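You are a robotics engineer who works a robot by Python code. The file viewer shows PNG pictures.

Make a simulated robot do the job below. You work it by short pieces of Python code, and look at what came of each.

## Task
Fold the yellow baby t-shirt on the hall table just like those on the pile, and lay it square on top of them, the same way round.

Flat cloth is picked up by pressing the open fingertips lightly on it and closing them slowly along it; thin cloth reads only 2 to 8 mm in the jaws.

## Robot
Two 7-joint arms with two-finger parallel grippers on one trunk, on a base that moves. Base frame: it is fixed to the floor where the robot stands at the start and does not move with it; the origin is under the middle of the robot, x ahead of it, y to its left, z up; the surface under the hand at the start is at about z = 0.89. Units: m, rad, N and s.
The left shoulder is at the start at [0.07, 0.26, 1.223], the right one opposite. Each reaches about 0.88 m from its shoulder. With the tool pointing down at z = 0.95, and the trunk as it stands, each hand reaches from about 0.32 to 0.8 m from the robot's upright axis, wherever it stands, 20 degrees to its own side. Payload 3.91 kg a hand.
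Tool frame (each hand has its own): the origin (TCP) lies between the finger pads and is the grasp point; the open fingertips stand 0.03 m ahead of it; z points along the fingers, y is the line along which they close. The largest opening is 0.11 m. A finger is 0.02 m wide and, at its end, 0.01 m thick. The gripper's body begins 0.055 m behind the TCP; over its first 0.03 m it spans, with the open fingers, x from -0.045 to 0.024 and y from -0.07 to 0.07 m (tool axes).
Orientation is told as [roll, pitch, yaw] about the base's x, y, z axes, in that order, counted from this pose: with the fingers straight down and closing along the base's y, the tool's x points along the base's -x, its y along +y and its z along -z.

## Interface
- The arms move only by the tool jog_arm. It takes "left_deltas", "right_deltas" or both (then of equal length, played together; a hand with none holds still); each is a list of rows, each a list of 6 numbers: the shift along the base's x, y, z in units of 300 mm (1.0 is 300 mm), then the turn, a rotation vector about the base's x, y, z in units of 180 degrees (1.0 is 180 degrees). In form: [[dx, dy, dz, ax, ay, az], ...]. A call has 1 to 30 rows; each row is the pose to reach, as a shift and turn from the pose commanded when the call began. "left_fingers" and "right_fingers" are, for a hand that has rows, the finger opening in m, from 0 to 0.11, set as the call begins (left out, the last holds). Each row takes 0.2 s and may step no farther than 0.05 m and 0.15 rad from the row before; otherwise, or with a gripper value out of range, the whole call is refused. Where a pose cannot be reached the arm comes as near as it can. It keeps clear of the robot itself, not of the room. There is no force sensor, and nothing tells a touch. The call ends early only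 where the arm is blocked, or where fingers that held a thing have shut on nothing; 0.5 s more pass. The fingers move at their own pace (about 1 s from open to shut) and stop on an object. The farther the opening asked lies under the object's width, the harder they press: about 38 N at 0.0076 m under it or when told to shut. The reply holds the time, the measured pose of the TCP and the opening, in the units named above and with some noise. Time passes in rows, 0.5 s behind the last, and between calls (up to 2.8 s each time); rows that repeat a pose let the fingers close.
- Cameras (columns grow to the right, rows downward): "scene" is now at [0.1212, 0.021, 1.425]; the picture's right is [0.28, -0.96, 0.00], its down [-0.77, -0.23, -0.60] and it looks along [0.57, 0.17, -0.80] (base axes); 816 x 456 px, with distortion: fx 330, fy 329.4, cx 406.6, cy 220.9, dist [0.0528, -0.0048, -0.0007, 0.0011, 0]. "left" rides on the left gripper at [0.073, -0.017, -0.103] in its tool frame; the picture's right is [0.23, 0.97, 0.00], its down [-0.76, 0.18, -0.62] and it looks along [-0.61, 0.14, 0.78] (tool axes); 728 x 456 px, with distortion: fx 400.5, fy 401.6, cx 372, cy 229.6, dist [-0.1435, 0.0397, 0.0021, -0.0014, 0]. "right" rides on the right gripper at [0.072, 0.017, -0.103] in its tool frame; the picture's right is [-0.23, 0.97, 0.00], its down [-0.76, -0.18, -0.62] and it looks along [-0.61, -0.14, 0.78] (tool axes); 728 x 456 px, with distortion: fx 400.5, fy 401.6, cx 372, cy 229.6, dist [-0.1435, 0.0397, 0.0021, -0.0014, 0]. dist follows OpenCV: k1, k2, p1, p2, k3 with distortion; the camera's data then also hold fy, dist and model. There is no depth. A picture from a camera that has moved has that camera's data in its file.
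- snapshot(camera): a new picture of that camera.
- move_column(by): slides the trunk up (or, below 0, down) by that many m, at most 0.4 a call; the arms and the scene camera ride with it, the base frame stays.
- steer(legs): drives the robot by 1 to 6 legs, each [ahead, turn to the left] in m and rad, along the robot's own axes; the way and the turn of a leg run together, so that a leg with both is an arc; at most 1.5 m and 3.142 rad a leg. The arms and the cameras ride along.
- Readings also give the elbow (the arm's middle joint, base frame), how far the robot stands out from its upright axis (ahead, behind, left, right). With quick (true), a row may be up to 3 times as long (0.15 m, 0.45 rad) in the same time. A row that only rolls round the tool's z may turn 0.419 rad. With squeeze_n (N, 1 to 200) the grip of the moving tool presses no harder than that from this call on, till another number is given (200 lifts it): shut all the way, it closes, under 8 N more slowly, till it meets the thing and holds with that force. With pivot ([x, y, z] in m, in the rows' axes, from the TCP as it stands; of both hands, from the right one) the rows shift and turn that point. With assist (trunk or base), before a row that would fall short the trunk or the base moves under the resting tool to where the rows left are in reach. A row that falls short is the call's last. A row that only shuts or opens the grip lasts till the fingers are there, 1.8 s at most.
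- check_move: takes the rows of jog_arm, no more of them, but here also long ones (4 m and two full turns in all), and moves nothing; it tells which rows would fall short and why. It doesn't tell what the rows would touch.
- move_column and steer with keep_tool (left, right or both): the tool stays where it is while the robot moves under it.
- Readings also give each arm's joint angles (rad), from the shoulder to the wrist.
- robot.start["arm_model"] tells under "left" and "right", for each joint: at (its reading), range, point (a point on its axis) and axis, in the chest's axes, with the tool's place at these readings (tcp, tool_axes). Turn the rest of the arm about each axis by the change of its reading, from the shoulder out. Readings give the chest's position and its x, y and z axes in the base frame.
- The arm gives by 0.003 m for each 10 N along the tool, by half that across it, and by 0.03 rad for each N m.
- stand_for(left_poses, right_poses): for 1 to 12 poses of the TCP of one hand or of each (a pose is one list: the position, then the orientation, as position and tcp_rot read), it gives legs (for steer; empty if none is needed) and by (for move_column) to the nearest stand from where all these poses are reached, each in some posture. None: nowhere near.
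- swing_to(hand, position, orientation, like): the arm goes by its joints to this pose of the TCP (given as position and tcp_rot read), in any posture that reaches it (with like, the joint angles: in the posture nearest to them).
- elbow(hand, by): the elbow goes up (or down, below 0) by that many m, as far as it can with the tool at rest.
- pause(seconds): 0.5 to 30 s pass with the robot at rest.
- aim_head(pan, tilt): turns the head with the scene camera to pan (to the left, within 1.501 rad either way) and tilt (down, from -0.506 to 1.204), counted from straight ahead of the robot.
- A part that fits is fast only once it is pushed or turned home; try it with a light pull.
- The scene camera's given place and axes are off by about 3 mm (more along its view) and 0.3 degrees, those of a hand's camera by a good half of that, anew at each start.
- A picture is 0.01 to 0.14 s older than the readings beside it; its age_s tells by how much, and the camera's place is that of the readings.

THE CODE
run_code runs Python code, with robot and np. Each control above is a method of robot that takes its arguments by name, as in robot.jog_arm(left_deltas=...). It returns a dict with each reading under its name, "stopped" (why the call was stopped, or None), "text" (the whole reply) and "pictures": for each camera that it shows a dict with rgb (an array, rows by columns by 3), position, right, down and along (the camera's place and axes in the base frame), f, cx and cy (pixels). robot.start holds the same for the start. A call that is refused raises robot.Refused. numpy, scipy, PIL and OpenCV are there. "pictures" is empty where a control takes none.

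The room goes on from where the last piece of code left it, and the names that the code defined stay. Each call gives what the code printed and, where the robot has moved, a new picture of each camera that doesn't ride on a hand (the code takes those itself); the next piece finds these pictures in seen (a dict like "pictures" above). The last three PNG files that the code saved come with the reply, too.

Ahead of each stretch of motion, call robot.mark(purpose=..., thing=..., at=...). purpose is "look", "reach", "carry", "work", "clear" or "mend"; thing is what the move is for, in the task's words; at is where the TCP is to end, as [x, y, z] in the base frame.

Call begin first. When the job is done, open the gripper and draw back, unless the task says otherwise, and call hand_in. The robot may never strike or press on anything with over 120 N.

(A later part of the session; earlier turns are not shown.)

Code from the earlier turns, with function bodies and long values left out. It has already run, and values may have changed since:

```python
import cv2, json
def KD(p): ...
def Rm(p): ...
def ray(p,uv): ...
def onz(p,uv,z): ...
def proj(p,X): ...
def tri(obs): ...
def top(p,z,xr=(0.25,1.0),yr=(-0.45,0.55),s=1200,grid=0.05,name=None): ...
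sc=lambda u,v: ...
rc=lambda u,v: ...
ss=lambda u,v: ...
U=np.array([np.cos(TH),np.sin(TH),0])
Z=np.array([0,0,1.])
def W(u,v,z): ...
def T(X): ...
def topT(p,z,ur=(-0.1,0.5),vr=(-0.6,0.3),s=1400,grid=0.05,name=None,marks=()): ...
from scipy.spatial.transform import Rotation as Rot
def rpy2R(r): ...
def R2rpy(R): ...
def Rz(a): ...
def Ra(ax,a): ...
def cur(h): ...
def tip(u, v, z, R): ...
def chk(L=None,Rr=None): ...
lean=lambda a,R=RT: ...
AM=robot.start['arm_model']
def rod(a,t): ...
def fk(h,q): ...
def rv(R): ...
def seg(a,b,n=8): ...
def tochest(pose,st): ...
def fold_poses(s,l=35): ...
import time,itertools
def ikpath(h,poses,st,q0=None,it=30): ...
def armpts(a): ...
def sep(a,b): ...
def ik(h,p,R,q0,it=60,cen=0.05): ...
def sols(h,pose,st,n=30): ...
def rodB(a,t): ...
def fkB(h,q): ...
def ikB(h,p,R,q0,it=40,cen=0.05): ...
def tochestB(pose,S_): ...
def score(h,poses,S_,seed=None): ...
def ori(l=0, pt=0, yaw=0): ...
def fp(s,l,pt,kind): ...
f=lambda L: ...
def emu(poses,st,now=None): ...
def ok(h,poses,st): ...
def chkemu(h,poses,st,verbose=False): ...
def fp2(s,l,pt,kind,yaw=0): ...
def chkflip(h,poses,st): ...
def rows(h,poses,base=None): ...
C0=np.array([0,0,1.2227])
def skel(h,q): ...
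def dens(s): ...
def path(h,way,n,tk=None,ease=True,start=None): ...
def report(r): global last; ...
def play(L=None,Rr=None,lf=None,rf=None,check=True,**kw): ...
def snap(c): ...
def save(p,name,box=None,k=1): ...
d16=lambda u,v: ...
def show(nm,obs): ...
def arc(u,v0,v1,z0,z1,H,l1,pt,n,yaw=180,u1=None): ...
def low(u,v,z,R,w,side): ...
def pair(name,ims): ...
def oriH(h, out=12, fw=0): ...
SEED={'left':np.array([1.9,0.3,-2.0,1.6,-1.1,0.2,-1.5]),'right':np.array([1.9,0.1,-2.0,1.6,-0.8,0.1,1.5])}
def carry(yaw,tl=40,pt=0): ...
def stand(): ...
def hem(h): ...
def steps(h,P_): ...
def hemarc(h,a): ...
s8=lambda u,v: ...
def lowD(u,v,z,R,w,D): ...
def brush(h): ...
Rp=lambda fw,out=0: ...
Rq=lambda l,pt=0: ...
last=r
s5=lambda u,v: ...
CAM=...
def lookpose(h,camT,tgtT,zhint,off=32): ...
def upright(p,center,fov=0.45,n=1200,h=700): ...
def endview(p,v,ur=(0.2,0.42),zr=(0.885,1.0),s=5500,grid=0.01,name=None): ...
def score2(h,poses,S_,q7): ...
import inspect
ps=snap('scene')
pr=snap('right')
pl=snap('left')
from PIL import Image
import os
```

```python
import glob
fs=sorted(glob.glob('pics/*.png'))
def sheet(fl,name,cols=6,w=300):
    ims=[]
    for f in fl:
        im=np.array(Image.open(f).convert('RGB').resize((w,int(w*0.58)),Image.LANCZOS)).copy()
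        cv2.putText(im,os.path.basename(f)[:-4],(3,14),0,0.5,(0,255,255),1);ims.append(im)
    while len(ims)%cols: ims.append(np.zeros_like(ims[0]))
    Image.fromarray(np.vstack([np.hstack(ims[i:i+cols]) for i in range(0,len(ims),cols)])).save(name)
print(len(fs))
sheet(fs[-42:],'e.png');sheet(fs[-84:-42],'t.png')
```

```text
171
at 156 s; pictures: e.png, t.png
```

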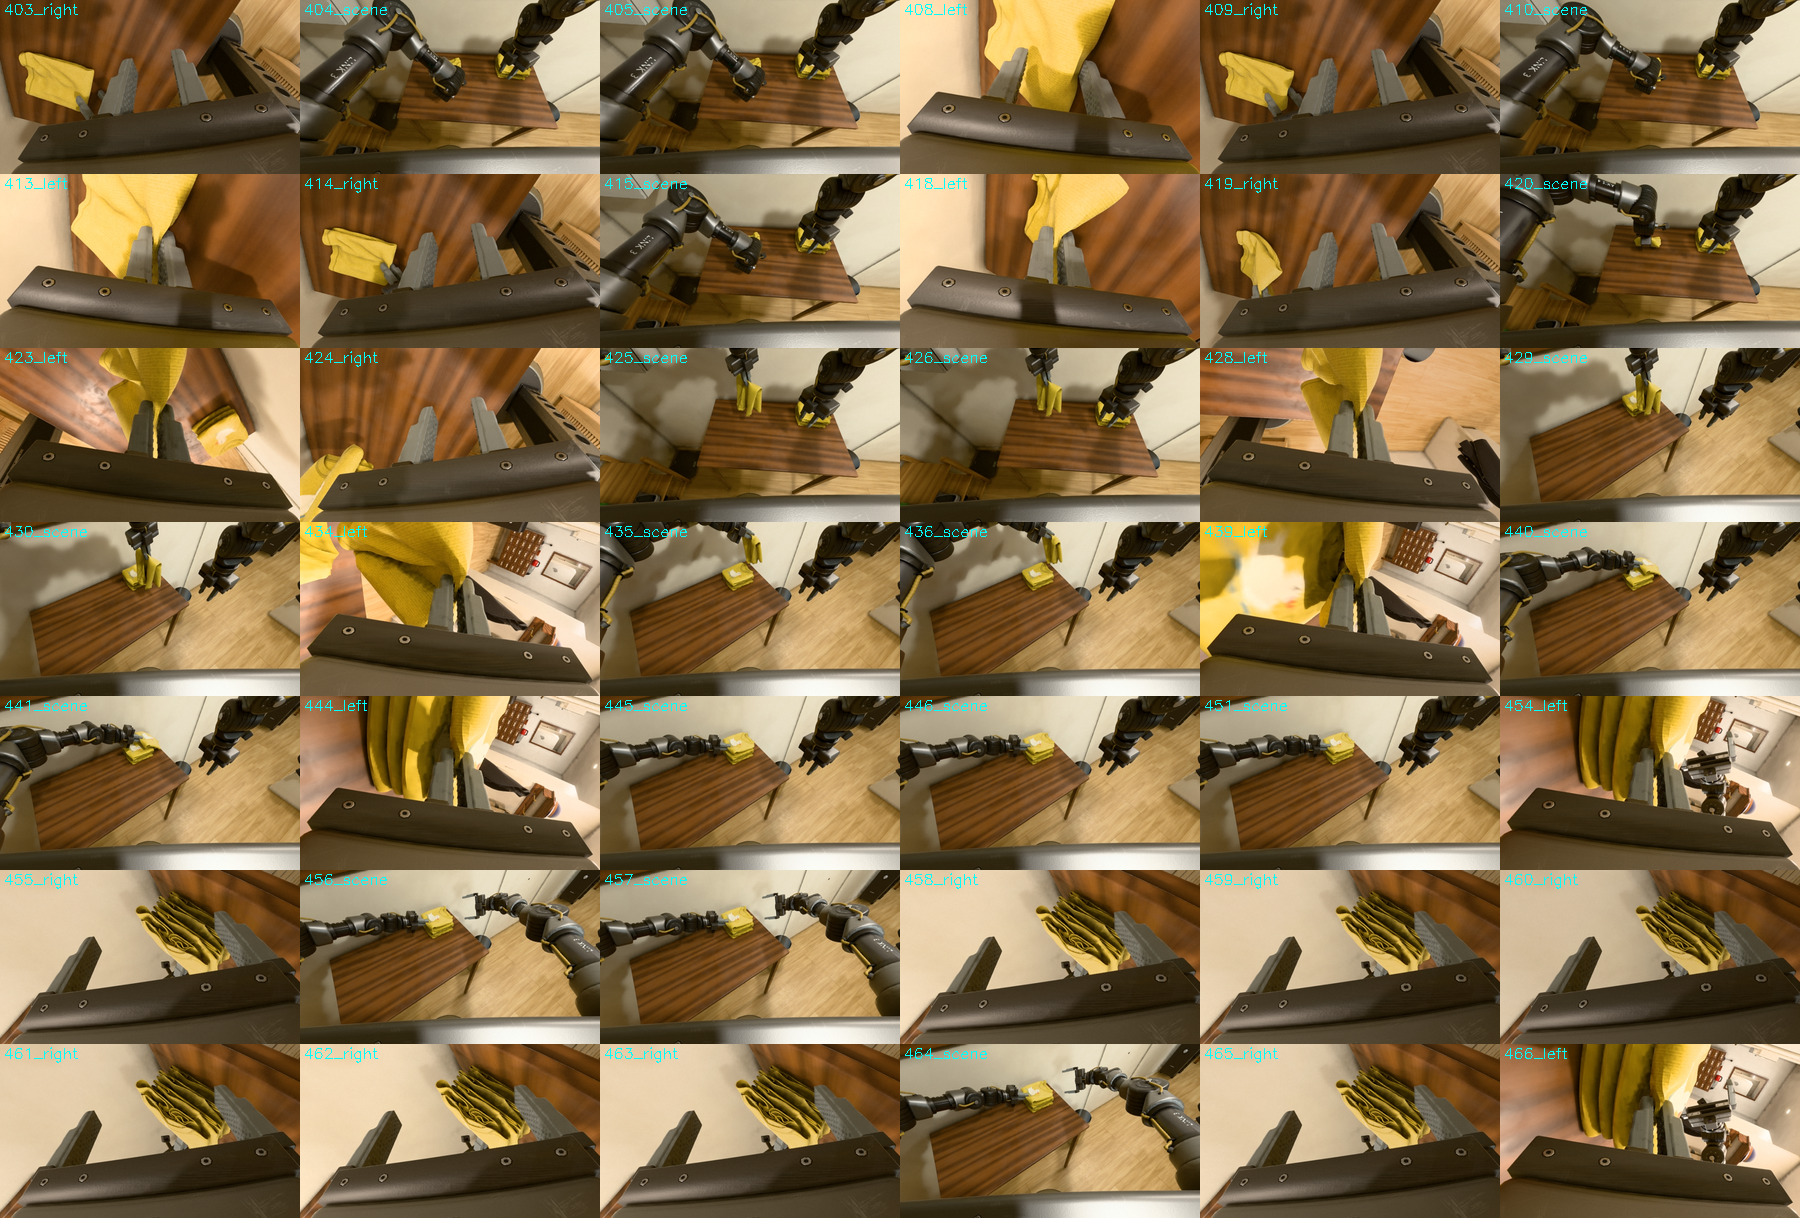

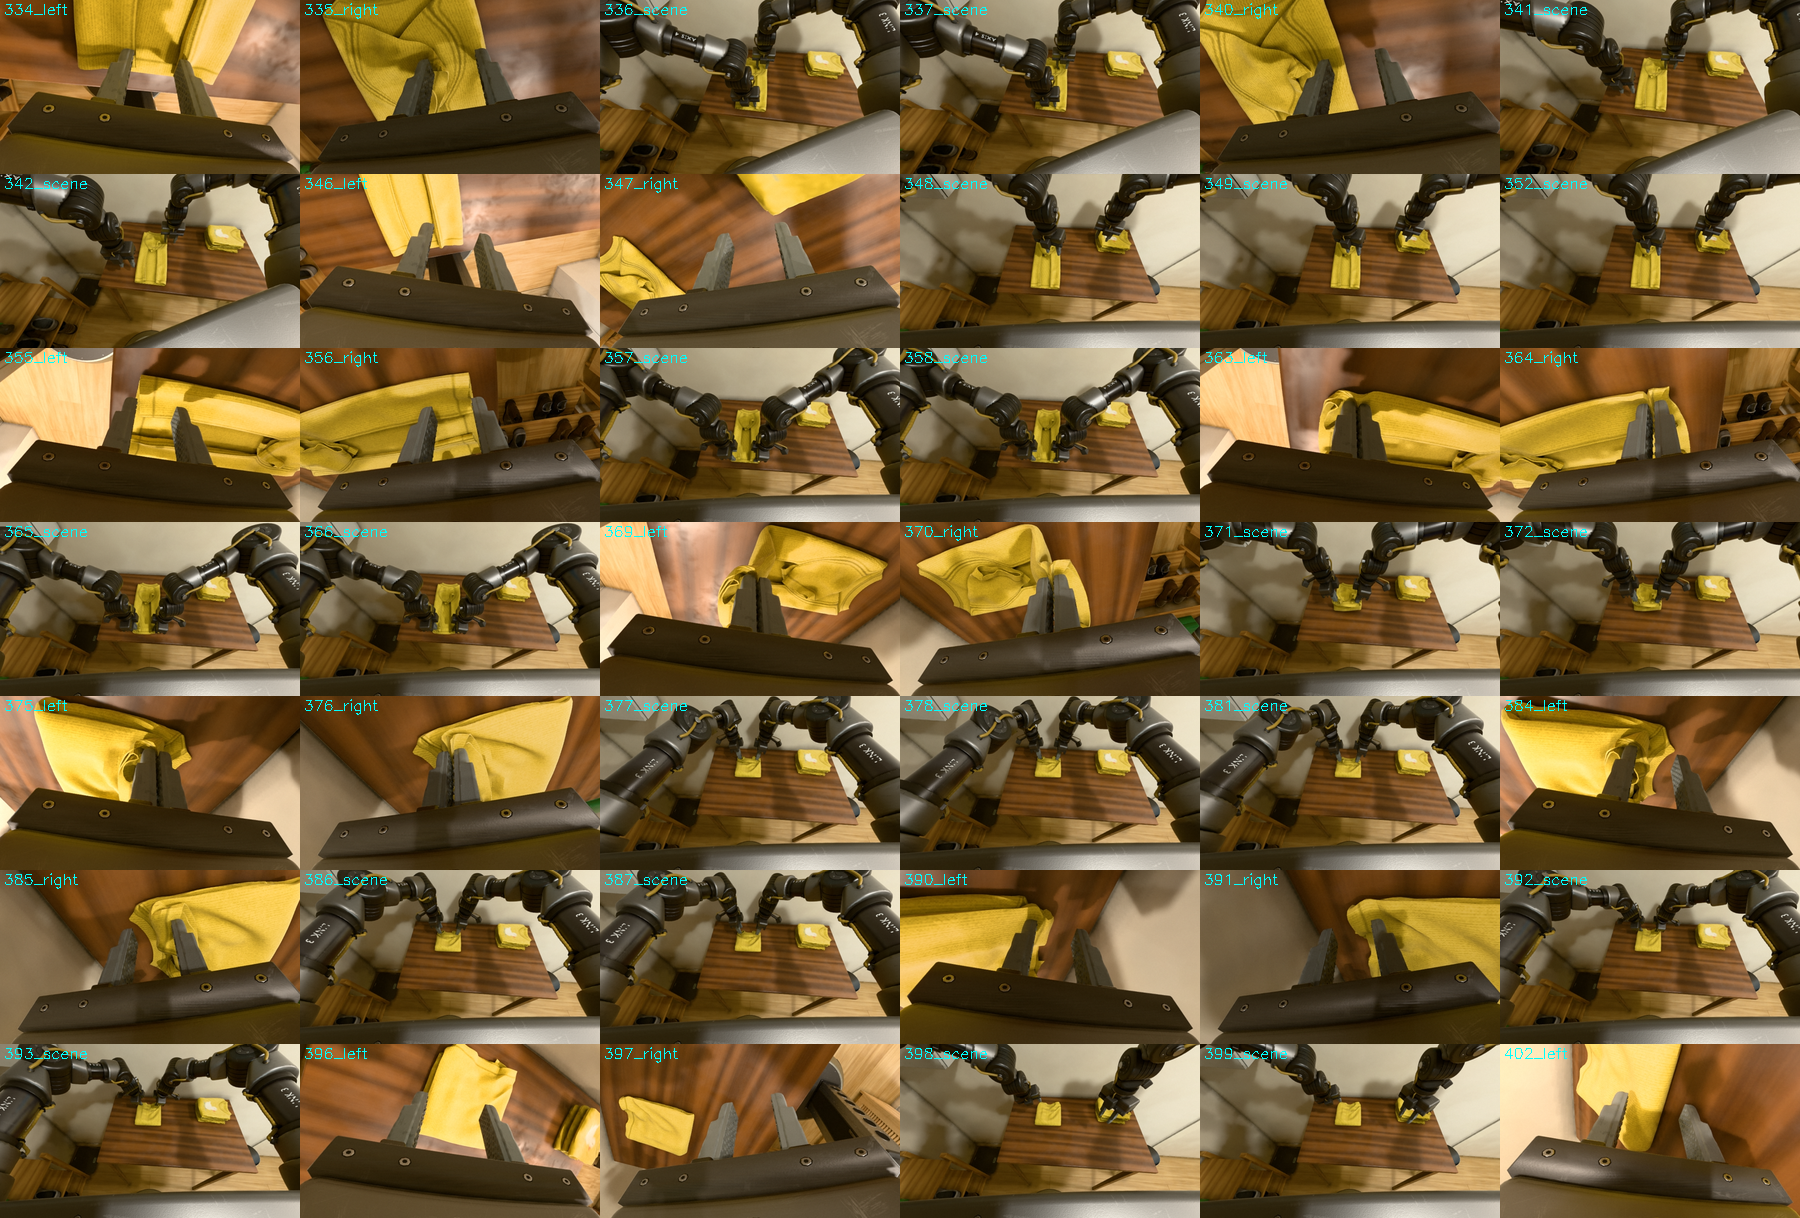

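```python
def cr(f,box,k):
    im=Image.open('pics/'+f+'.png').convert('RGB').crop(box);return np.array(im.resize((int(im.width*k),int(im.height*k)),Image.BICUBIC))
a=np.hstack([cr('425_scene',(350,50,470,200),4),cr('429_scene',(350,50,470,200),4),cr('435_scene',(340,20,460,170),4),cr('440_scene',(330,60,450,210),4)])
b=np.hstack([cr('419_right',(40,130,240,330),2.4),cr('423_left',(180,0,480,300),1.6),cr('396_left',(200,0,500,300),1.6),cr('403_right',(30,110,250,330),480/220)])
Image.fromarray(np.vstack([a[:,:1900],b[:,:1900]])).save('e.png')
a=np.hstack([cr('369_left',(250,0,728,300),2),cr('370_right',(0,0,478,300),2)])
b=np.hstack([cr('355_left',(250,30,728,330),2),cr('356_right',(0,30,478,330),2)])
Image.fromarray(np.vstack([a,b])).save('t.png')
```

```text
Traceback (most recent call last):
  File "code85", line 5, in <module>
    b=np.hstack([cr('419_right',(40,130,240,330),2.4),cr('423_left',(180,0,480,300),1.6),cr('396_left',(200,0,500,300),1.6),cr('403_right',(30,110,250,330),480/220)])
ValueError: all the input array dimensions except for the concatenation axis must match exactly, but along dimension 0, the array at index 0 has size 480 and the array at index 3 has size 479
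at 156 s; pictures: none, as the robot has not moved
```

```python
a=np.hstack([cr('425_scene',(350,50,470,200),4),cr('429_scene',(350,50,470,200),4),cr('435_scene',(340,20,460,170),4),cr('440_scene',(330,60,450,210),4)])
b=np.hstack([cr('419_right',(40,130,240,330),2.4),cr('423_left',(180,0,480,300),1.6),cr('396_left',(200,0,500,300),1.6),cr('403_right',(30,110,270,350),2)])
Image.fromarray(np.vstack([a[:,:1900],b[:,:1900]])).save('e.png')
a=np.hstack([cr('369_left',(250,0,728,300),2),cr('370_right',(0,0,478,300),2)])
b=np.hstack([cr('355_left',(250,30,728,330),2),cr('356_right',(0,30,478,330),2)])
Image.fromarray(np.vstack([a,b])).save('t.png')
```

```text
at 156 s; pictures: e.png, t.png
```

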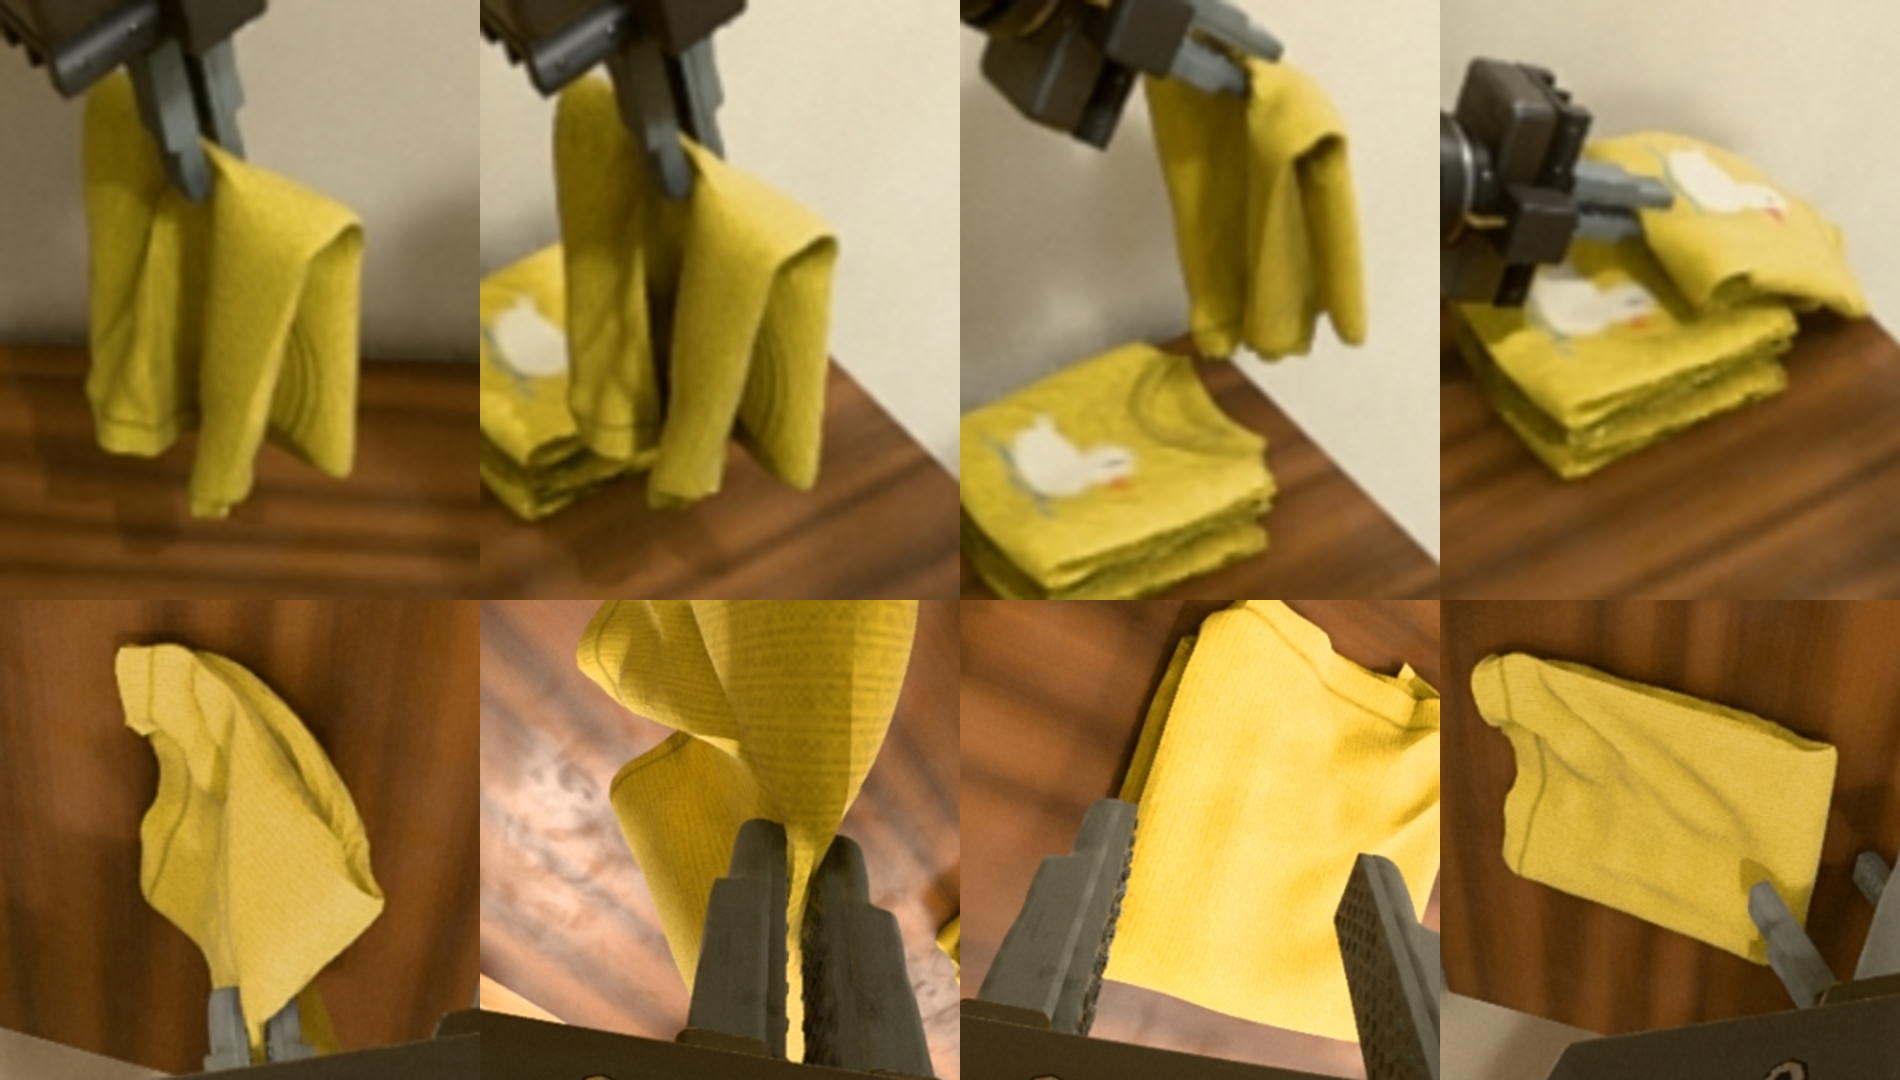

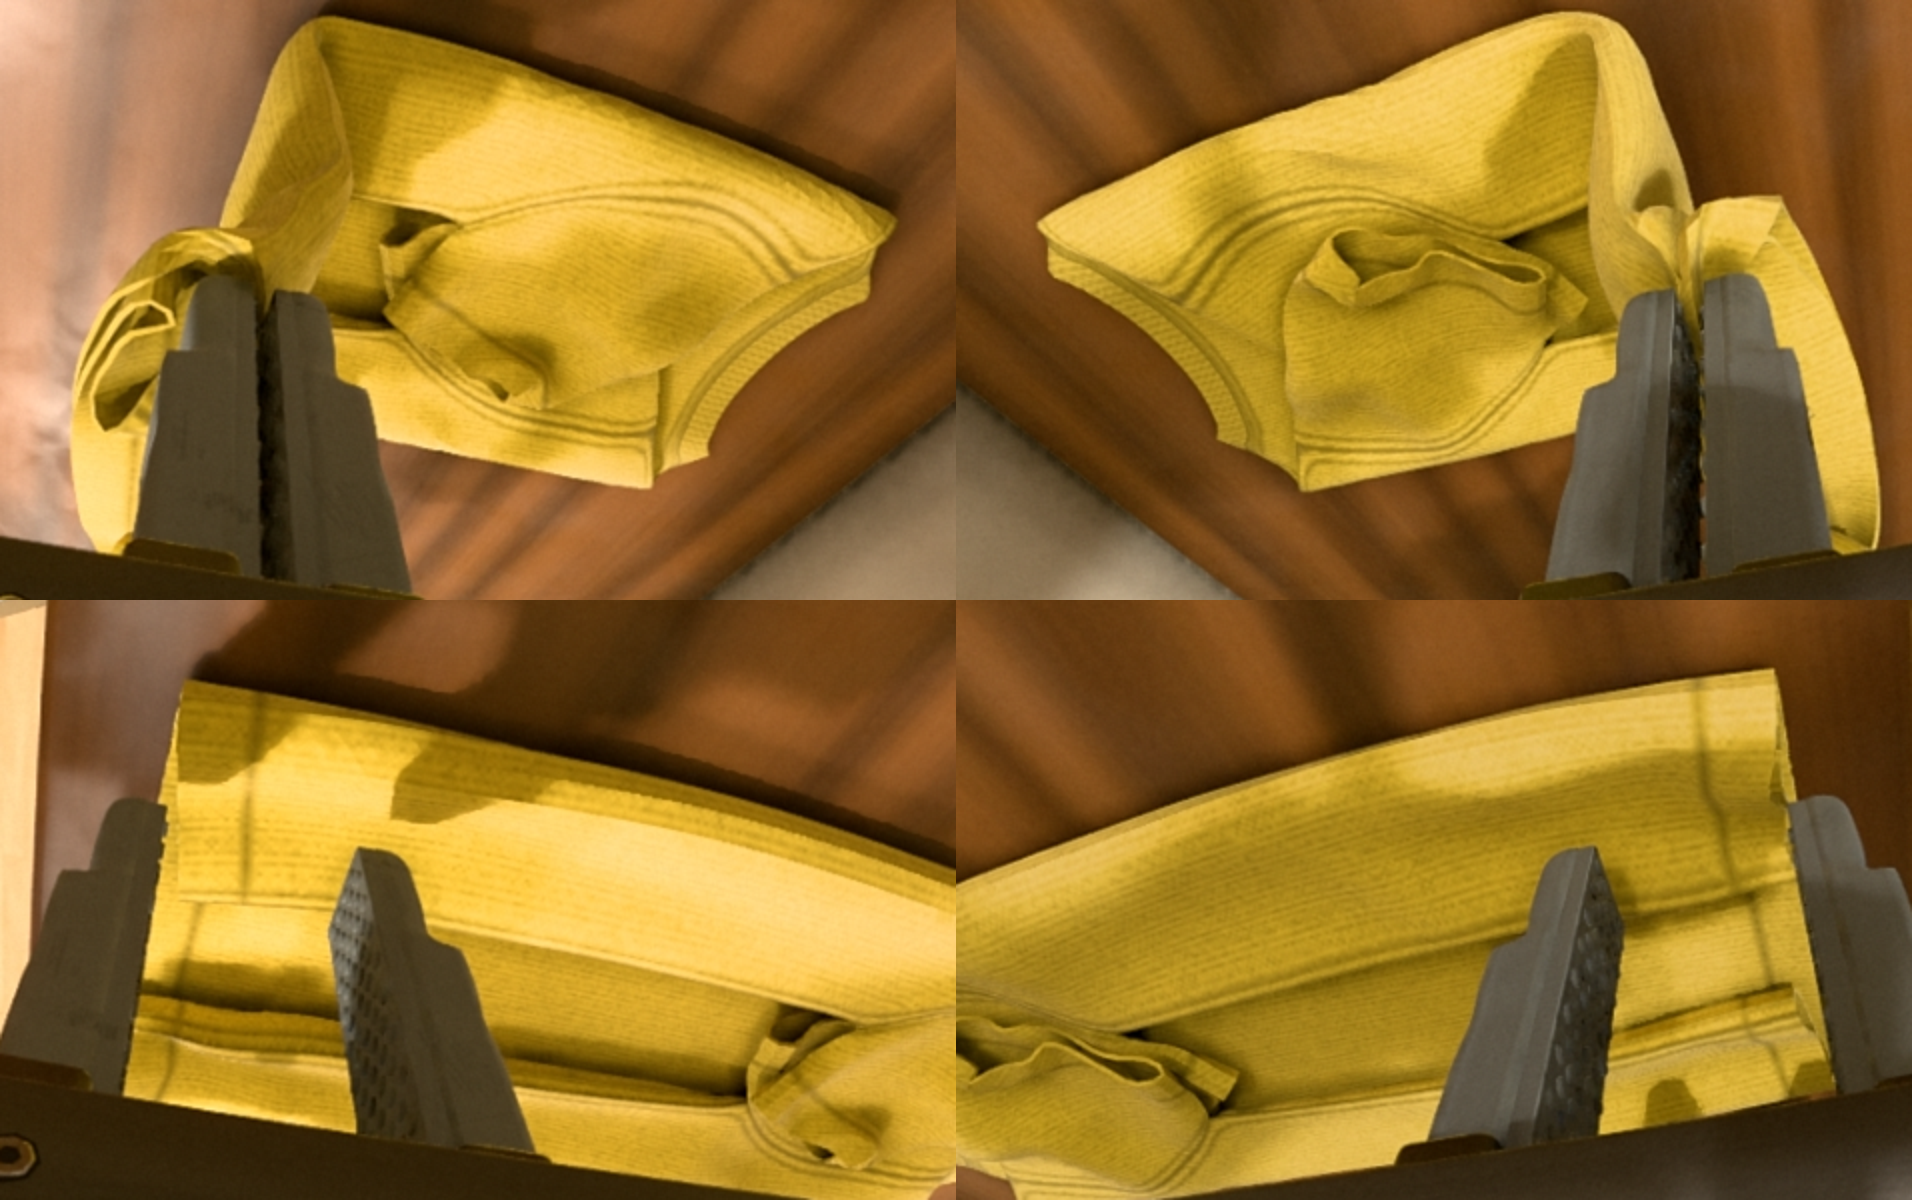

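```python
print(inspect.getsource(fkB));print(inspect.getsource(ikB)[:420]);print(SEED,CAM,C0)
def caps(h,q):
    """sample spheres (chest frame) for a batch of joint vectors"""
    pp,RR,ps,_=fkB(h,q);P=[];r=[]
    def add(a,b,rad,n):
        for t in np.linspace(0,1,n): P.append(a+(b-a)*t);r.append(rad)
    tl=lambda x,y,z:pp+RR@np.array([x,y,z])
    add(ps[:,1],ps[:,3],0.06,5);add(ps[:,3],ps[:,5],0.055,7)
    add(ps[:,5],tl(0,0,-0.10),0.045,3)
    add(tl(-0.012,-0.045,-0.078),tl(-0.012,0.045,-0.078),0.035,3)
    c=CAM[h][0];add(tl(*c)-0.0*pp,tl(c[0]-0.01,c[1],c[2]-0.02),0.026,2)
    add(tl(0,0,-0.04),tl(0,0,0.02),0.014,3)
    return np.stack(P,1),np.array(r)
def both(PL,PR,S_,q7L,q7R):
    mL,qL=score2('left',PL,S_,q7L);mR,qR=score2('right',PR,S_,q7R)
    cl=[];wl=[]
    Rb=Rot.from_rotvec(S_[:,2:3]*Z).as_matrix()
    for i in range(len(PL)):
        a,ra=caps('left',qL[:,i]);b,rb=caps('right',qR[:,i])
        d=np.linalg.norm(a[:,:,None]-b[:,None],axis=3)-ra[:,None]-rb[None]
        cl.append(d.reshape(len(S_),-1).min(1))
        ab=np.concatenate([a,b],1);uu=np.einsum('nij,nkj->nki',Rb,ab)[:,:,0]+S_[:,:1]+np.r_[ra,rb]
        wl.append(0.445-uu.max(1))
    return mL,mR,np.array(cl).T,np.array(wl).T,qL,qR
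# calibrate on the hem-up that worked
S1=np.array([[-0.332,-0.042,0.09,0.08]])
o_=both([hemarc('left',a) for a in(0,.5,1)],[hemarc('right',a) for a in(0,.5,1)],S1,-1.5,1.5)
print([x.round(3) for x in o_[:4]]);print(o_[4].round(2),o_[5].round(2))
```

```text
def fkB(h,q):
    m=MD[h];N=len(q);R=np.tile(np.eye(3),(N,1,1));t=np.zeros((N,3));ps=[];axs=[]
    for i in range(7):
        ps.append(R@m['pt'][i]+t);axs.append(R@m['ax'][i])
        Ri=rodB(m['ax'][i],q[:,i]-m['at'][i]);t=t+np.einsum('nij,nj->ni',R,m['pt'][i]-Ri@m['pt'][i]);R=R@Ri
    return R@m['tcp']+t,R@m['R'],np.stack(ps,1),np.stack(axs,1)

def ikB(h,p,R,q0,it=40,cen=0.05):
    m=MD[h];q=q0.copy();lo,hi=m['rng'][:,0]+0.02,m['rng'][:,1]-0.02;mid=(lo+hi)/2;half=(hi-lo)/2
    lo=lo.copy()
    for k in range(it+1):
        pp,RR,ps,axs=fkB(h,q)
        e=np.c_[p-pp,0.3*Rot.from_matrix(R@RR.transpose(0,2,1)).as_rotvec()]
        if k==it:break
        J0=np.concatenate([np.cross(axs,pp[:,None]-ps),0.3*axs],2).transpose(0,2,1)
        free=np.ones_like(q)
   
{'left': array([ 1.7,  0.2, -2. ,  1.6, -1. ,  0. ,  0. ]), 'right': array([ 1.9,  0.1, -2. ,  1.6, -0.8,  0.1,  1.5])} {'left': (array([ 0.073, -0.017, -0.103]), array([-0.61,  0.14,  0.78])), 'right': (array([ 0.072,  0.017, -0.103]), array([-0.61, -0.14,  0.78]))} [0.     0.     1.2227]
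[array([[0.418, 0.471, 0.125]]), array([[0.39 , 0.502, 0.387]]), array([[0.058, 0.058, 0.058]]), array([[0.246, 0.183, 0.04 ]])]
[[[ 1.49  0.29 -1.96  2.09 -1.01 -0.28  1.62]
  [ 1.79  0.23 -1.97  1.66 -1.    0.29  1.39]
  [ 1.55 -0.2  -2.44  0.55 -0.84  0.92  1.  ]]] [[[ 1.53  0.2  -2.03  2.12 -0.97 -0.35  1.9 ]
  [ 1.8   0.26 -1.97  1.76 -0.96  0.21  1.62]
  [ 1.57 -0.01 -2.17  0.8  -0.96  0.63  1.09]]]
at 156 s; pictures: none, as the robot has not moved
```

```python
def grid(*a): return np.array(list(itertools.product(*a)),float)
SA=grid([-0.331],[-0.041],np.arange(-1.1,-0.2,0.1),[0.08,0.14,0.2])
res=[]
for ptL,ptR,yR,l0 in itertools.product([5,15],[32,45,60],[180,0],[-40,-55]):
    PL=[tip(0.357,-0.322,0.968,ori(l0,ptL,180)),tip(0.357,-0.37,1.08,ori(l0/2,ptL,180)),tip(0.357,-0.40,1.16,ori(-10,ptL,180))]
    PR=[tip(0.257,-0.322,0.968,ori(l0,ptR,yR)),tip(0.257,-0.37,1.08,ori(l0/2,ptR,yR)),tip(0.257,-0.40,1.16,ori(-10,ptR,yR))]
    mL,mR,cl,wl,qL,qR=both(PL,PR,SA,-0.3,0.3 if yR==180 else -2.6)
    sc_=np.minimum(np.minimum(mL.min(1),mR.min(1)),np.minimum(cl.min(1),wl.min(1)+0.02)*5)
    i=sc_.argmax();res.append((sc_[i],ptL,ptR,yR,l0,SA[i].round(2),mL[i].round(2),mR[i].round(2),cl[i].round(3),wl[i].round(3),qR[i,0].round(2)))
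for x in sorted(res,key=lambda x:-x[0]): print(round(x[0],3),*x[1:])
```

```text
0.23 15 60 180 -40 [-0.33 -0.04 -0.7   0.08] [0.77 0.41 0.29] [0.24 0.49 0.54] [0.068 0.068 0.065] [0.026 0.026 0.026] [ 1.35 -0.16 -2.04  1.38 -0.23 -1.14 -1.74]
0.164 15 60 180 -55 [-0.33 -0.04 -0.7   0.08] [0.82 0.48 0.29] [0.16 0.47 0.52] [0.068 0.068 0.065] [0.026 0.026 0.026] [ 1.35 -0.24 -2.14  1.32 -0.19 -1.27 -1.9 ]
0.149 15 45 180 -40 [-0.33 -0.04 -0.7   0.08] [0.77 0.41 0.29] [0.15 0.29 0.24] [0.03 0.03 0.03] [0.026 0.026 0.026] [ 1.22 -0.25 -1.65  1.19 -0.76 -1.22 -1.68]
0.104 5 60 180 -40 [-0.33 -0.04 -0.8   0.08] [0.77 0.42 0.21] [0.16 0.37 0.39] [0.08 0.08 0.08] [0.001 0.001 0.001] [ 1.26 -0.24 -1.98  1.27 -0.07 -1.07 -2.01]
0.104 5 45 180 -40 [-0.33 -0.04 -0.7   0.2 ] [0.77 0.53 0.12] [0.11 0.35 0.36] [0.061 0.061 0.059] [0.001 0.001 0.001] [ 1.02 -0.29 -1.87  0.91 -0.17 -1.08 -2.06]
0.104 5 60 180 -55 [-0.33 -0.04 -0.7   0.2 ] [0.83 0.65 0.12] [0.12 0.46 0.54] [0.08 0.08 0.08] [0.001 0.001 0.001] [ 0.97 -0.29 -2.23  0.86  0.42 -1.02 -2.44]
0.092 15 45 180 -55 [-0.33 -0.04 -0.6   0.2 ] [0.81 0.63 0.09] [0.12 0.46 0.36] [0.03 0.03 0.03] [0.026 0.026 0.026] [ 1.04 -0.28 -2.03  0.91 -0.19 -1.28 -2.03]
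0.046 5 45 180 -55 [-0.33 -0.04 -0.7   0.14] [0.83 0.57 0.05] [0.08 0.31 0.16] [0.061 0.061 0.056] [0.001 0.001 0.001] [ 1.1  -0.32 -1.92  1.   -0.19 -1.31 -2.17]
0.02 5 32 180 -40 [-0.33 -0.04 -0.7   0.14] [0.77 0.47 0.05] [0.05 0.11 0.02] [0.027 0.027 0.027] [0.001 0.001 0.001] [ 1.   -0.35 -1.46  0.9  -0.39 -1.32 -2.25]
-0.011 15 32 180 -55 [-0.33 -0.04 -0.6   0.2 ] [0.81 0.63 0.09] [0.02 0.29 0.11] [-0.001 -0.002 -0.002] [0.026 0.026 0.026] [ 0.91 -0.38 -1.76  0.67  0.02 -1.34 -2.46]
-0.011 15 32 180 -40 [-0.33 -0.04 -0.7   0.14] [0.76 0.45 0.3 ] [0.05 0.11 0.02] [-0.002 -0.002 -0.002] [0.026 0.026 0.026] [ 1.   -0.35 -1.46  0.9  -0.39 -1.32 -2.25]
-0.016 5 32 180 -55 [-0.33 -0.04 -0.7   0.14] [0.83 0.57 0.05] [-0.02  0.13  0.02] [0.042 0.027 0.027] [0.001 0.001 0.001] [ 1.   -0.38 -1.69  0.88 -0.14 -1.46 -2.43]
-0.072 5 60 0 -40 [-0.33 -0.04 -0.4   0.14] [ 0.5  -0.02 -0.07] [-0.05 -0.05 -0.07] [0.102 0.09  0.081] [0.001 0.013 0.026] [ 1.45 -0.34 -2.55  1.52 -1.45 -1.17 -2.98]
-0.072 15 60 0 -40 [-0.33 -0.04 -0.4   0.14] [ 0.57  0.09 -0.04] [-0.05 -0.05 -0.07] [0.084 0.08  0.073] [0.026 0.026 0.044] [ 1.45 -0.34 -2.55  1.52 -1.45 -1.17 -2.98]
-0.08 15 45 0 -40 [-0.33 -0.04 -0.3   0.2 ] [ 0.26 -0.03 -0.08] [-0.06 -0.06 -0.08] [0.087 0.077 0.071] [0.026 0.037 0.045] [ 1.4  -0.3  -2.55  1.45 -1.44 -0.92 -2.98]
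-0.083 5 45 0 -40 [-0.33 -0.04 -0.3   0.14] [ 0.25 -0.07 -0.08] [-0.05 -0.06 -0.08] [0.1   0.104 0.071] [ 0.001 -0.003  0.039] [ 1.56 -0.31 -2.55  1.58 -1.4  -0.83 -2.98]
-0.085 5 45 0 -55 [-0.33 -0.04 -0.3   0.08] [ 0.5  -0.02 -0.08] [-0.08 -0.05 -0.09] [0.105 0.096 0.068] [0.001 0.008 0.041] [ 1.61 -0.38 -2.55  1.59 -1.45 -0.74 -2.98]
-0.085 15 45 0 -55 [-0.33 -0.04 -0.3   0.08] [ 0.56  0.04 -0.08] [-0.08 -0.05 -0.09] [0.087 0.079 0.068] [0.026 0.026 0.047] [ 1.61 -0.38 -2.55  1.59 -1.45 -0.74 -2.98]
-0.094 5 60 0 -55 [-0.33 -0.04 -0.4   0.08] [ 0.69  0.19 -0.06] [-0.09 -0.04 -0.07] [0.103 0.098 0.072] [0.001 0.001 0.043] [ 1.52 -0.38 -2.55  1.55 -1.45 -1.11 -2.98]
-0.094 15 60 0 -55 [-0.33 -0.04 -0.4   0.08] [ 0.73  0.29 -0.04] [-0.09 -0.04 -0.07] [0.086 0.081 0.072] [0.026 0.026 0.046] [ 1.52 -0.38 -2.55  1.55 -1.45 -1.11 -2.98]
-0.099 5 32 0 -40 [-0.33 -0.04 -0.3   0.2 ] [-0.01 -0.04 -0.08] [-0.08 -0.08 -0.1 ] [0.071 0.062 0.06 ] [0.01  0.027 0.038] [ 1.48 -0.35 -2.55  1.46 -1.38 -0.64 -2.98]
-0.099 15 32 0 -40 [-0.33 -0.04 -0.3   0.2 ] [ 0.26 -0.03 -0.08] [-0.08 -0.08 -0.1 ] [0.083 0.052 0.059] [0.026 0.037 0.045] [ 1.48 -0.35 -2.55  1.46 -1.38 -0.64 -2.98]
-0.102 5 32 0 -55 [-0.33 -0.04 -0.3   0.14] [ 0.4  -0.02 -0.08] [-0.1  -0.07 -0.1 ] [0.117 0.074 0.058] [0.001 0.006 0.038] [ 1.51 -0.38 -2.55  1.48 -1.45 -0.62 -2.98]
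-0.102 15 32 0 -55 [-0.33 -0.04 -0.3   0.14] [ 0.5   0.02 -0.07] [-0.1  -0.07 -0.1 ] [0.099 0.045 0.057] [0.026 0.026 0.045] [ 1.51 -0.38 -2.55  1.48 -1.45 -0.62 -2.98]
at 156 s; pictures: none, as the robot has not moved
```

```python
def two(u,v,z,psi,l,ptL,ptR,hl=0.05,hr=0.05):
    Rr_=Rz(np.radians(psi));e=Rr_@U;c=W(u,v,z)
    RL_,RR_=Rr_@ori(l,ptL,180),Rr_@ori(l,ptR,180)
    return (c+hl*e-0.03*RL_[:,2],RL_),(c-hr*e-0.03*RR_[:,2],RR_)
def search(keys,S_,ptL,ptR,top=4,q7=(-0.3,-1.0),hl=0.05,hr=0.05):
    PP=[two(*k,ptL,ptR,hl,hr) for k in keys]
    mL,mR,cl,wl,qL,qR=both([p[0] for p in PP],[p[1] for p in PP],S_,*q7)
    sc_=np.minimum(np.minimum(mL.min(1),mR.min(1)),np.minimum(cl.min(1),wl.min(1)+0.02)*6)
    for i in np.argsort(-sc_)[:top]:
        print('  %.2f'%sc_[i],S_[i].round(2),'L',mL[i].round(2),'R',mR[i].round(2),'cl',cl[i].min().round(3),'wall',wl[i].min().round(3),'q7',qL[i,:,6].round(1),qR[i,:,6].round(1))
    return sc_,qL,qR
SP=grid([-0.24,-0.30,-0.36],np.arange(-0.7,-0.05,0.08),np.arange(-0.7,0.31,0.14),[0.1,0.19])
for ptL,ptR in[(15,50),(15,60),(25,65)]:
  for le in(25,40):
    print('place',ptL,ptR,le)
    search([(0.306,-0.31,1.10,0,0),(0.306,-0.38,1.06,0,le*0.5),(0.303,-0.44,0.975,0,le)],SP,ptL,ptR,3)
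```

```text
place 15 50 25
  0.10 [-0.24 -0.3  -0.56  0.19] L [0.31 0.26 0.13] R [0.1  0.38 0.59] cl 0.042 wall 0.027 q7 [0.3 0.4 0.1] [-1.4 -1.4 -1.4]
  0.09 [-0.3  -0.54  0.14  0.19] L [0.44 0.26 0.09] R [0.09 0.39 0.57] cl 0.024 wall 0.027 q7 [-0.6 -0.6 -1.9] [-1.2 -1.  -0.6]
  0.08 [-0.24 -0.22 -0.7   0.19] L [0.3  0.25 0.08] R [0.1  0.4  0.57] cl 0.042 wall 0.027 q7 [0.5 0.4 0. ] [-0.8 -1.1 -1.3]
place 15 50 40
  0.04 [-0.3  -0.46 -0.14  0.19] L [0.41 0.22 0.14] R [0.04 0.38 0.6 ] cl 0.026 wall 0.027 q7 [-0.3 -0.2 -1.8] [-1.4 -1.2 -1.1]
  0.03 [-0.24 -0.62  0.28  0.19] L [0.46 0.25 0.08] R [0.03 0.31 0.28] cl 0.015 wall 0.027 q7 [-0.7 -0.5 -1.7] [-1.4 -1.  -0.3]
  -0.01 [-0.24 -0.3  -0.7   0.19] L [ 0.25  0.2  -0.01] R [0.03 0.28 0.46] cl 0.041 wall 0.027 q7 [0.4 0.4 0. ] [-1.9 -1.8 -1.7]
place 15 60 25
  0.11 [-0.24 -0.3  -0.56  0.19] L [0.31 0.26 0.13] R [0.11 0.28 0.44] cl 0.068 wall 0.027 q7 [0.3 0.4 0.1] [-1.1 -1.  -1.4]
  0.09 [-0.3  -0.54  0.14  0.19] L [0.44 0.26 0.09] R [0.1  0.36 0.4 ] cl 0.043 wall 0.027 q7 [-0.6 -0.6 -1.9] [-1.  -0.7 -0.2]
  0.09 [-0.24 -0.3  -0.56  0.1 ] L [0.29 0.26 0.14] R [0.09 0.37 0.57] cl 0.068 wall 0.027 q7 [0.4 0.4 0.2] [-1.6 -1.4 -1.4]
place 15 60 40
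  0.05 [-0.3  -0.46 -0.14  0.19] L [0.41 0.22 0.14] R [0.05 0.31 0.33] cl 0.046 wall 0.027 q7 [-0.3 -0.2 -1.8] [-1.2 -0.8 -1.1]
  0.05 [-0.24 -0.54  0.14  0.19] L [0.44 0.23 0.05] R [0.1  0.25 0.22] cl 0.021 wall 0.027 q7 [-0.4 -0.3 -1.6] [-1.1 -0.7  0.4]
  0.03 [-0.3  -0.62  0.28  0.1 ] L [0.41 0.12 0.03] R [0.05 0.24 0.42] cl 0.017 wall 0.027 q7 [-0.8 -0.8 -2.2] [-1.3 -1.  -0.3]
place 25 65 25
  0.11 [-0.3  -0.3  -0.28  0.19] L [0.37 0.24 0.11] R [0.28 0.31 0.42] cl 0.038 wall 0.053 q7 [ 0.1 -0.  -1.6] [-0.7 -0.4 -1.5]
  0.11 [-0.36 -0.46  0.    0.1 ] L [0.43 0.28 0.11] R [0.16 0.43 0.41] cl 0.027 wall 0.053 q7 [-0.5 -0.5 -1.7] [-1.  -0.8 -0.4]
  0.11 [-0.24 -0.3  -0.56  0.1 ] L [0.26 0.23 0.12] R [0.11 0.33 0.36] cl 0.045 wall 0.053 q7 [0.5 0.5 0.3] [-1.3 -0.9 -1.4]
place 25 65 40
  0.10 [-0.3  -0.38 -0.28  0.19] L [0.38 0.2  0.16] R [0.1  0.26 0.41] cl 0.035 wall 0.053 q7 [-0.   0.  -1.5] [-0.9 -0.6 -1.3]
  0.08 [-0.3  -0.54  0.14  0.19] L [0.5  0.25 0.08] R [0.1  0.35 0.14] cl 0.013 wall 0.053 q7 [-0.6 -0.5 -1.9] [-0.9 -0.5  0.3]
  0.07 [-0.24 -0.54  0.14  0.19] L [0.47 0.24 0.09] R [0.09 0.19 0.26] cl 0.012 wall 0.053 q7 [-0.4 -0.2 -1.2] [-1.  -0.6  0.4]
at 156 s; pictures: none, as the robot has not moved
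```

```python
SB=grid([-0.42,-0.5,-0.58],np.arange(-0.4,0.11,0.05),np.arange(-0.2,0.81,0.1),[0.0,0.08])
def best_by(sc_,S_):
    for v_ in np.unique(S_[:,1].round(3)):
        m_=np.where(np.abs(S_[:,1]-v_)<1e-3)[0];i=m_[sc_[m_].argmax()];print('   v%.2f: %.2f'%(v_,sc_[i]),S_[i].round(2),end=';')
    print()
for ptL,ptR in[(15,55)]:
    print('B',ptL,ptR)
    sc_,_,_=search([(-0.06,0,1.02,90,0),(0.02,0,0.96,90,8),(0.09,0,0.905,90,15)],SB,ptL,ptR,3,q7=(1.0,-1.5));best_by(sc_,SB)
SG_=grid([-0.5,-0.58,-0.66],np.arange(-0.5,0.11,0.05),np.arange(-0.2,0.91,0.1),[-0.08,0.0,0.08])
for ptL,ptR in[(15,50),(22,60)]:
    print('G',ptL,ptR)
    sc_,_,_=search([(-0.075,0,0.895,90,-65),(-0.035,0,0.895,90,-65),(0.03,0,1.0,90,-30),(0.07,0,1.1,90,0)],SG_,ptL,ptR,3,q7=(1.0,-1.5));best_by(sc_,SG_)
```

```text
B 15 55
  0.27 [-0.42  0.05 -0.2   0.08] L [0.27 0.35 0.27] R [0.33 0.77 0.71] cl 0.055 wall 0.245 q7 [2.3 1.9 1.4] [-2.  -2.1 -2.1]
  0.25 [-0.42 -0.   -0.1   0.08] L [0.29 0.34 0.26] R [0.25 0.69 0.76] cl 0.055 wall 0.245 q7 [2.3 1.8 1.3] [-1.9 -2.  -2. ]
  0.25 [-0.42 -0.   -0.2   0.08] L [0.25 0.35 0.29] R [0.34 0.78 0.65] cl 0.055 wall 0.245 q7 [2.4 1.9 1.5] [-1.9 -2.  -2.1]
   v-0.40: 0.17 [-0.42 -0.4   0.2   0.08];   v-0.35: 0.18 [-0.42 -0.35  0.2   0.08];   v-0.30: 0.19 [-0.42 -0.3   0.2   0.08];   v-0.25: 0.19 [-0.42 -0.25  0.2   0.  ];   v-0.20: 0.19 [-0.42 -0.2   0.2   0.08];   v-0.15: 0.22 [-0.42 -0.15  0.1   0.08];   v-0.10: 0.21 [-0.42 -0.1   0.    0.08];   v-0.05: 0.22 [-0.42 -0.05 -0.1   0.08];   v-0.00: 0.25 [-0.42 -0.   -0.1   0.08];   v0.05: 0.27 [-0.42  0.05 -0.2   0.08];   v0.10: 0.17 [-0.42  0.1  -0.2   0.  ];
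G 15 50
  0.09 [-0.5  -0.35  0.1   0.  ] L [0.1  0.2  0.26 0.14] R [0.09 0.16 0.35 0.27] cl 0.042 wall 0.295 q7 [1.4 1.5 1.3 0.7] [-2.8 -2.8 -2.1 -1.8]
  0.08 [-0.5  -0.35  0.1   0.08] L [0.12 0.17 0.31 0.19] R [0.08 0.13 0.35 0.27] cl 0.042 wall 0.295 q7 [1.8 1.9 1.3 0.8] [-2.9 -2.9 -2.2 -1.8]
  0.07 [-0.5  -0.45  0.3   0.08] L [0.54 0.66 0.26 0.15] R [0.07 0.12 0.33 0.26] cl 0.042 wall 0.295 q7 [-0.7 -0.6  0.6  0.3] [-2.8 -2.7 -2.3 -1.9]
   v-0.50: -0.01 [-0.5 -0.5  0.3  0. ];   v-0.45: 0.07 [-0.5  -0.45  0.3   0.08];   v-0.40: 0.04 [-0.5 -0.4  0.1  0. ];   v-0.35: 0.09 [-0.5  -0.35  0.1   0.  ];   v-0.30: 0.07 [-0.58 -0.3   0.1   0.08];   v-0.25: 0.07 [-0.58 -0.25  0.    0.  ];   v-0.20: 0.02 [-0.58 -0.2   0.    0.08];   v-0.15: -0.03 [-0.66 -0.15 -0.1   0.08];   v-0.10: -0.05 [-0.66 -0.1  -0.1   0.08];   v-0.05: -0.06 [-0.66 -0.05 -0.1   0.08];   v-0.00: -0.05 [-0.66 -0.   -0.2   0.08];   v0.05: -0.06 [-0.66  0.05 -0.2   0.08];   v0.10: -0.04 [-0.66  0.1  -0.1   0.08];
G 22 60
  0.17 [-0.58 -0.4   0.3   0.08] L [0.42 0.68 0.35 0.2 ] R [0.17 0.22 0.49 0.43] cl 0.043 wall 0.295 q7 [-0.7 -0.6 -0.8 -1.1] [-2.8 -2.8 -2.2 -1.8]
  0.12 [-0.58 -0.45  0.3   0.08] L [0.58 0.72 0.12 0.29] R [0.19 0.2  0.34 0.21] cl 0.043 wall 0.295 q7 [-0.5 -0.4  0.3 -1.2] [-2.8 -2.7 -2.2 -1.8]
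  0.09 [-0.5 -0.4  0.2  0. ] L [0.22 0.32 0.26 0.09] R [0.14 0.19 0.41 0.38] cl 0.043 wall 0.295 q7 [1.4 1.6 1.2 0.6] [-2.9 -2.8 -2.1 -1.7]
   v-0.50: 0.03 [-0.5  -0.5   0.3   0.08];   v-0.45: 0.12 [-0.58 -0.45  0.3   0.08];   v-0.40: 0.17 [-0.58 -0.4   0.3   0.08];   v-0.35: 0.07 [-0.58 -0.35  0.1   0.08];   v-0.30: 0.09 [-0.58 -0.3   0.    0.08];   v-0.25: -0.02 [-0.58 -0.25  0.1   0.08];   v-0.20: -0.04 [-0.58 -0.2   0.3   0.08];   v-0.15: -0.04 [-0.66 -0.15  0.2   0.08];   v-0.10: -0.05 [-0.66 -0.1   0.2   0.08];   v-0.05: -0.06 [-0.58 -0.05 -0.2  -0.08];   v-0.00: -0.06 [-0.66 -0.    0.1   0.08];   v0.05: -0.05 [-0.58  0.05  0.    0.08];   v0.10: -0.05 [-0.66  0.1  -0.1   0.08];
at 156 s; pictures: none, as the robot has not moved
```

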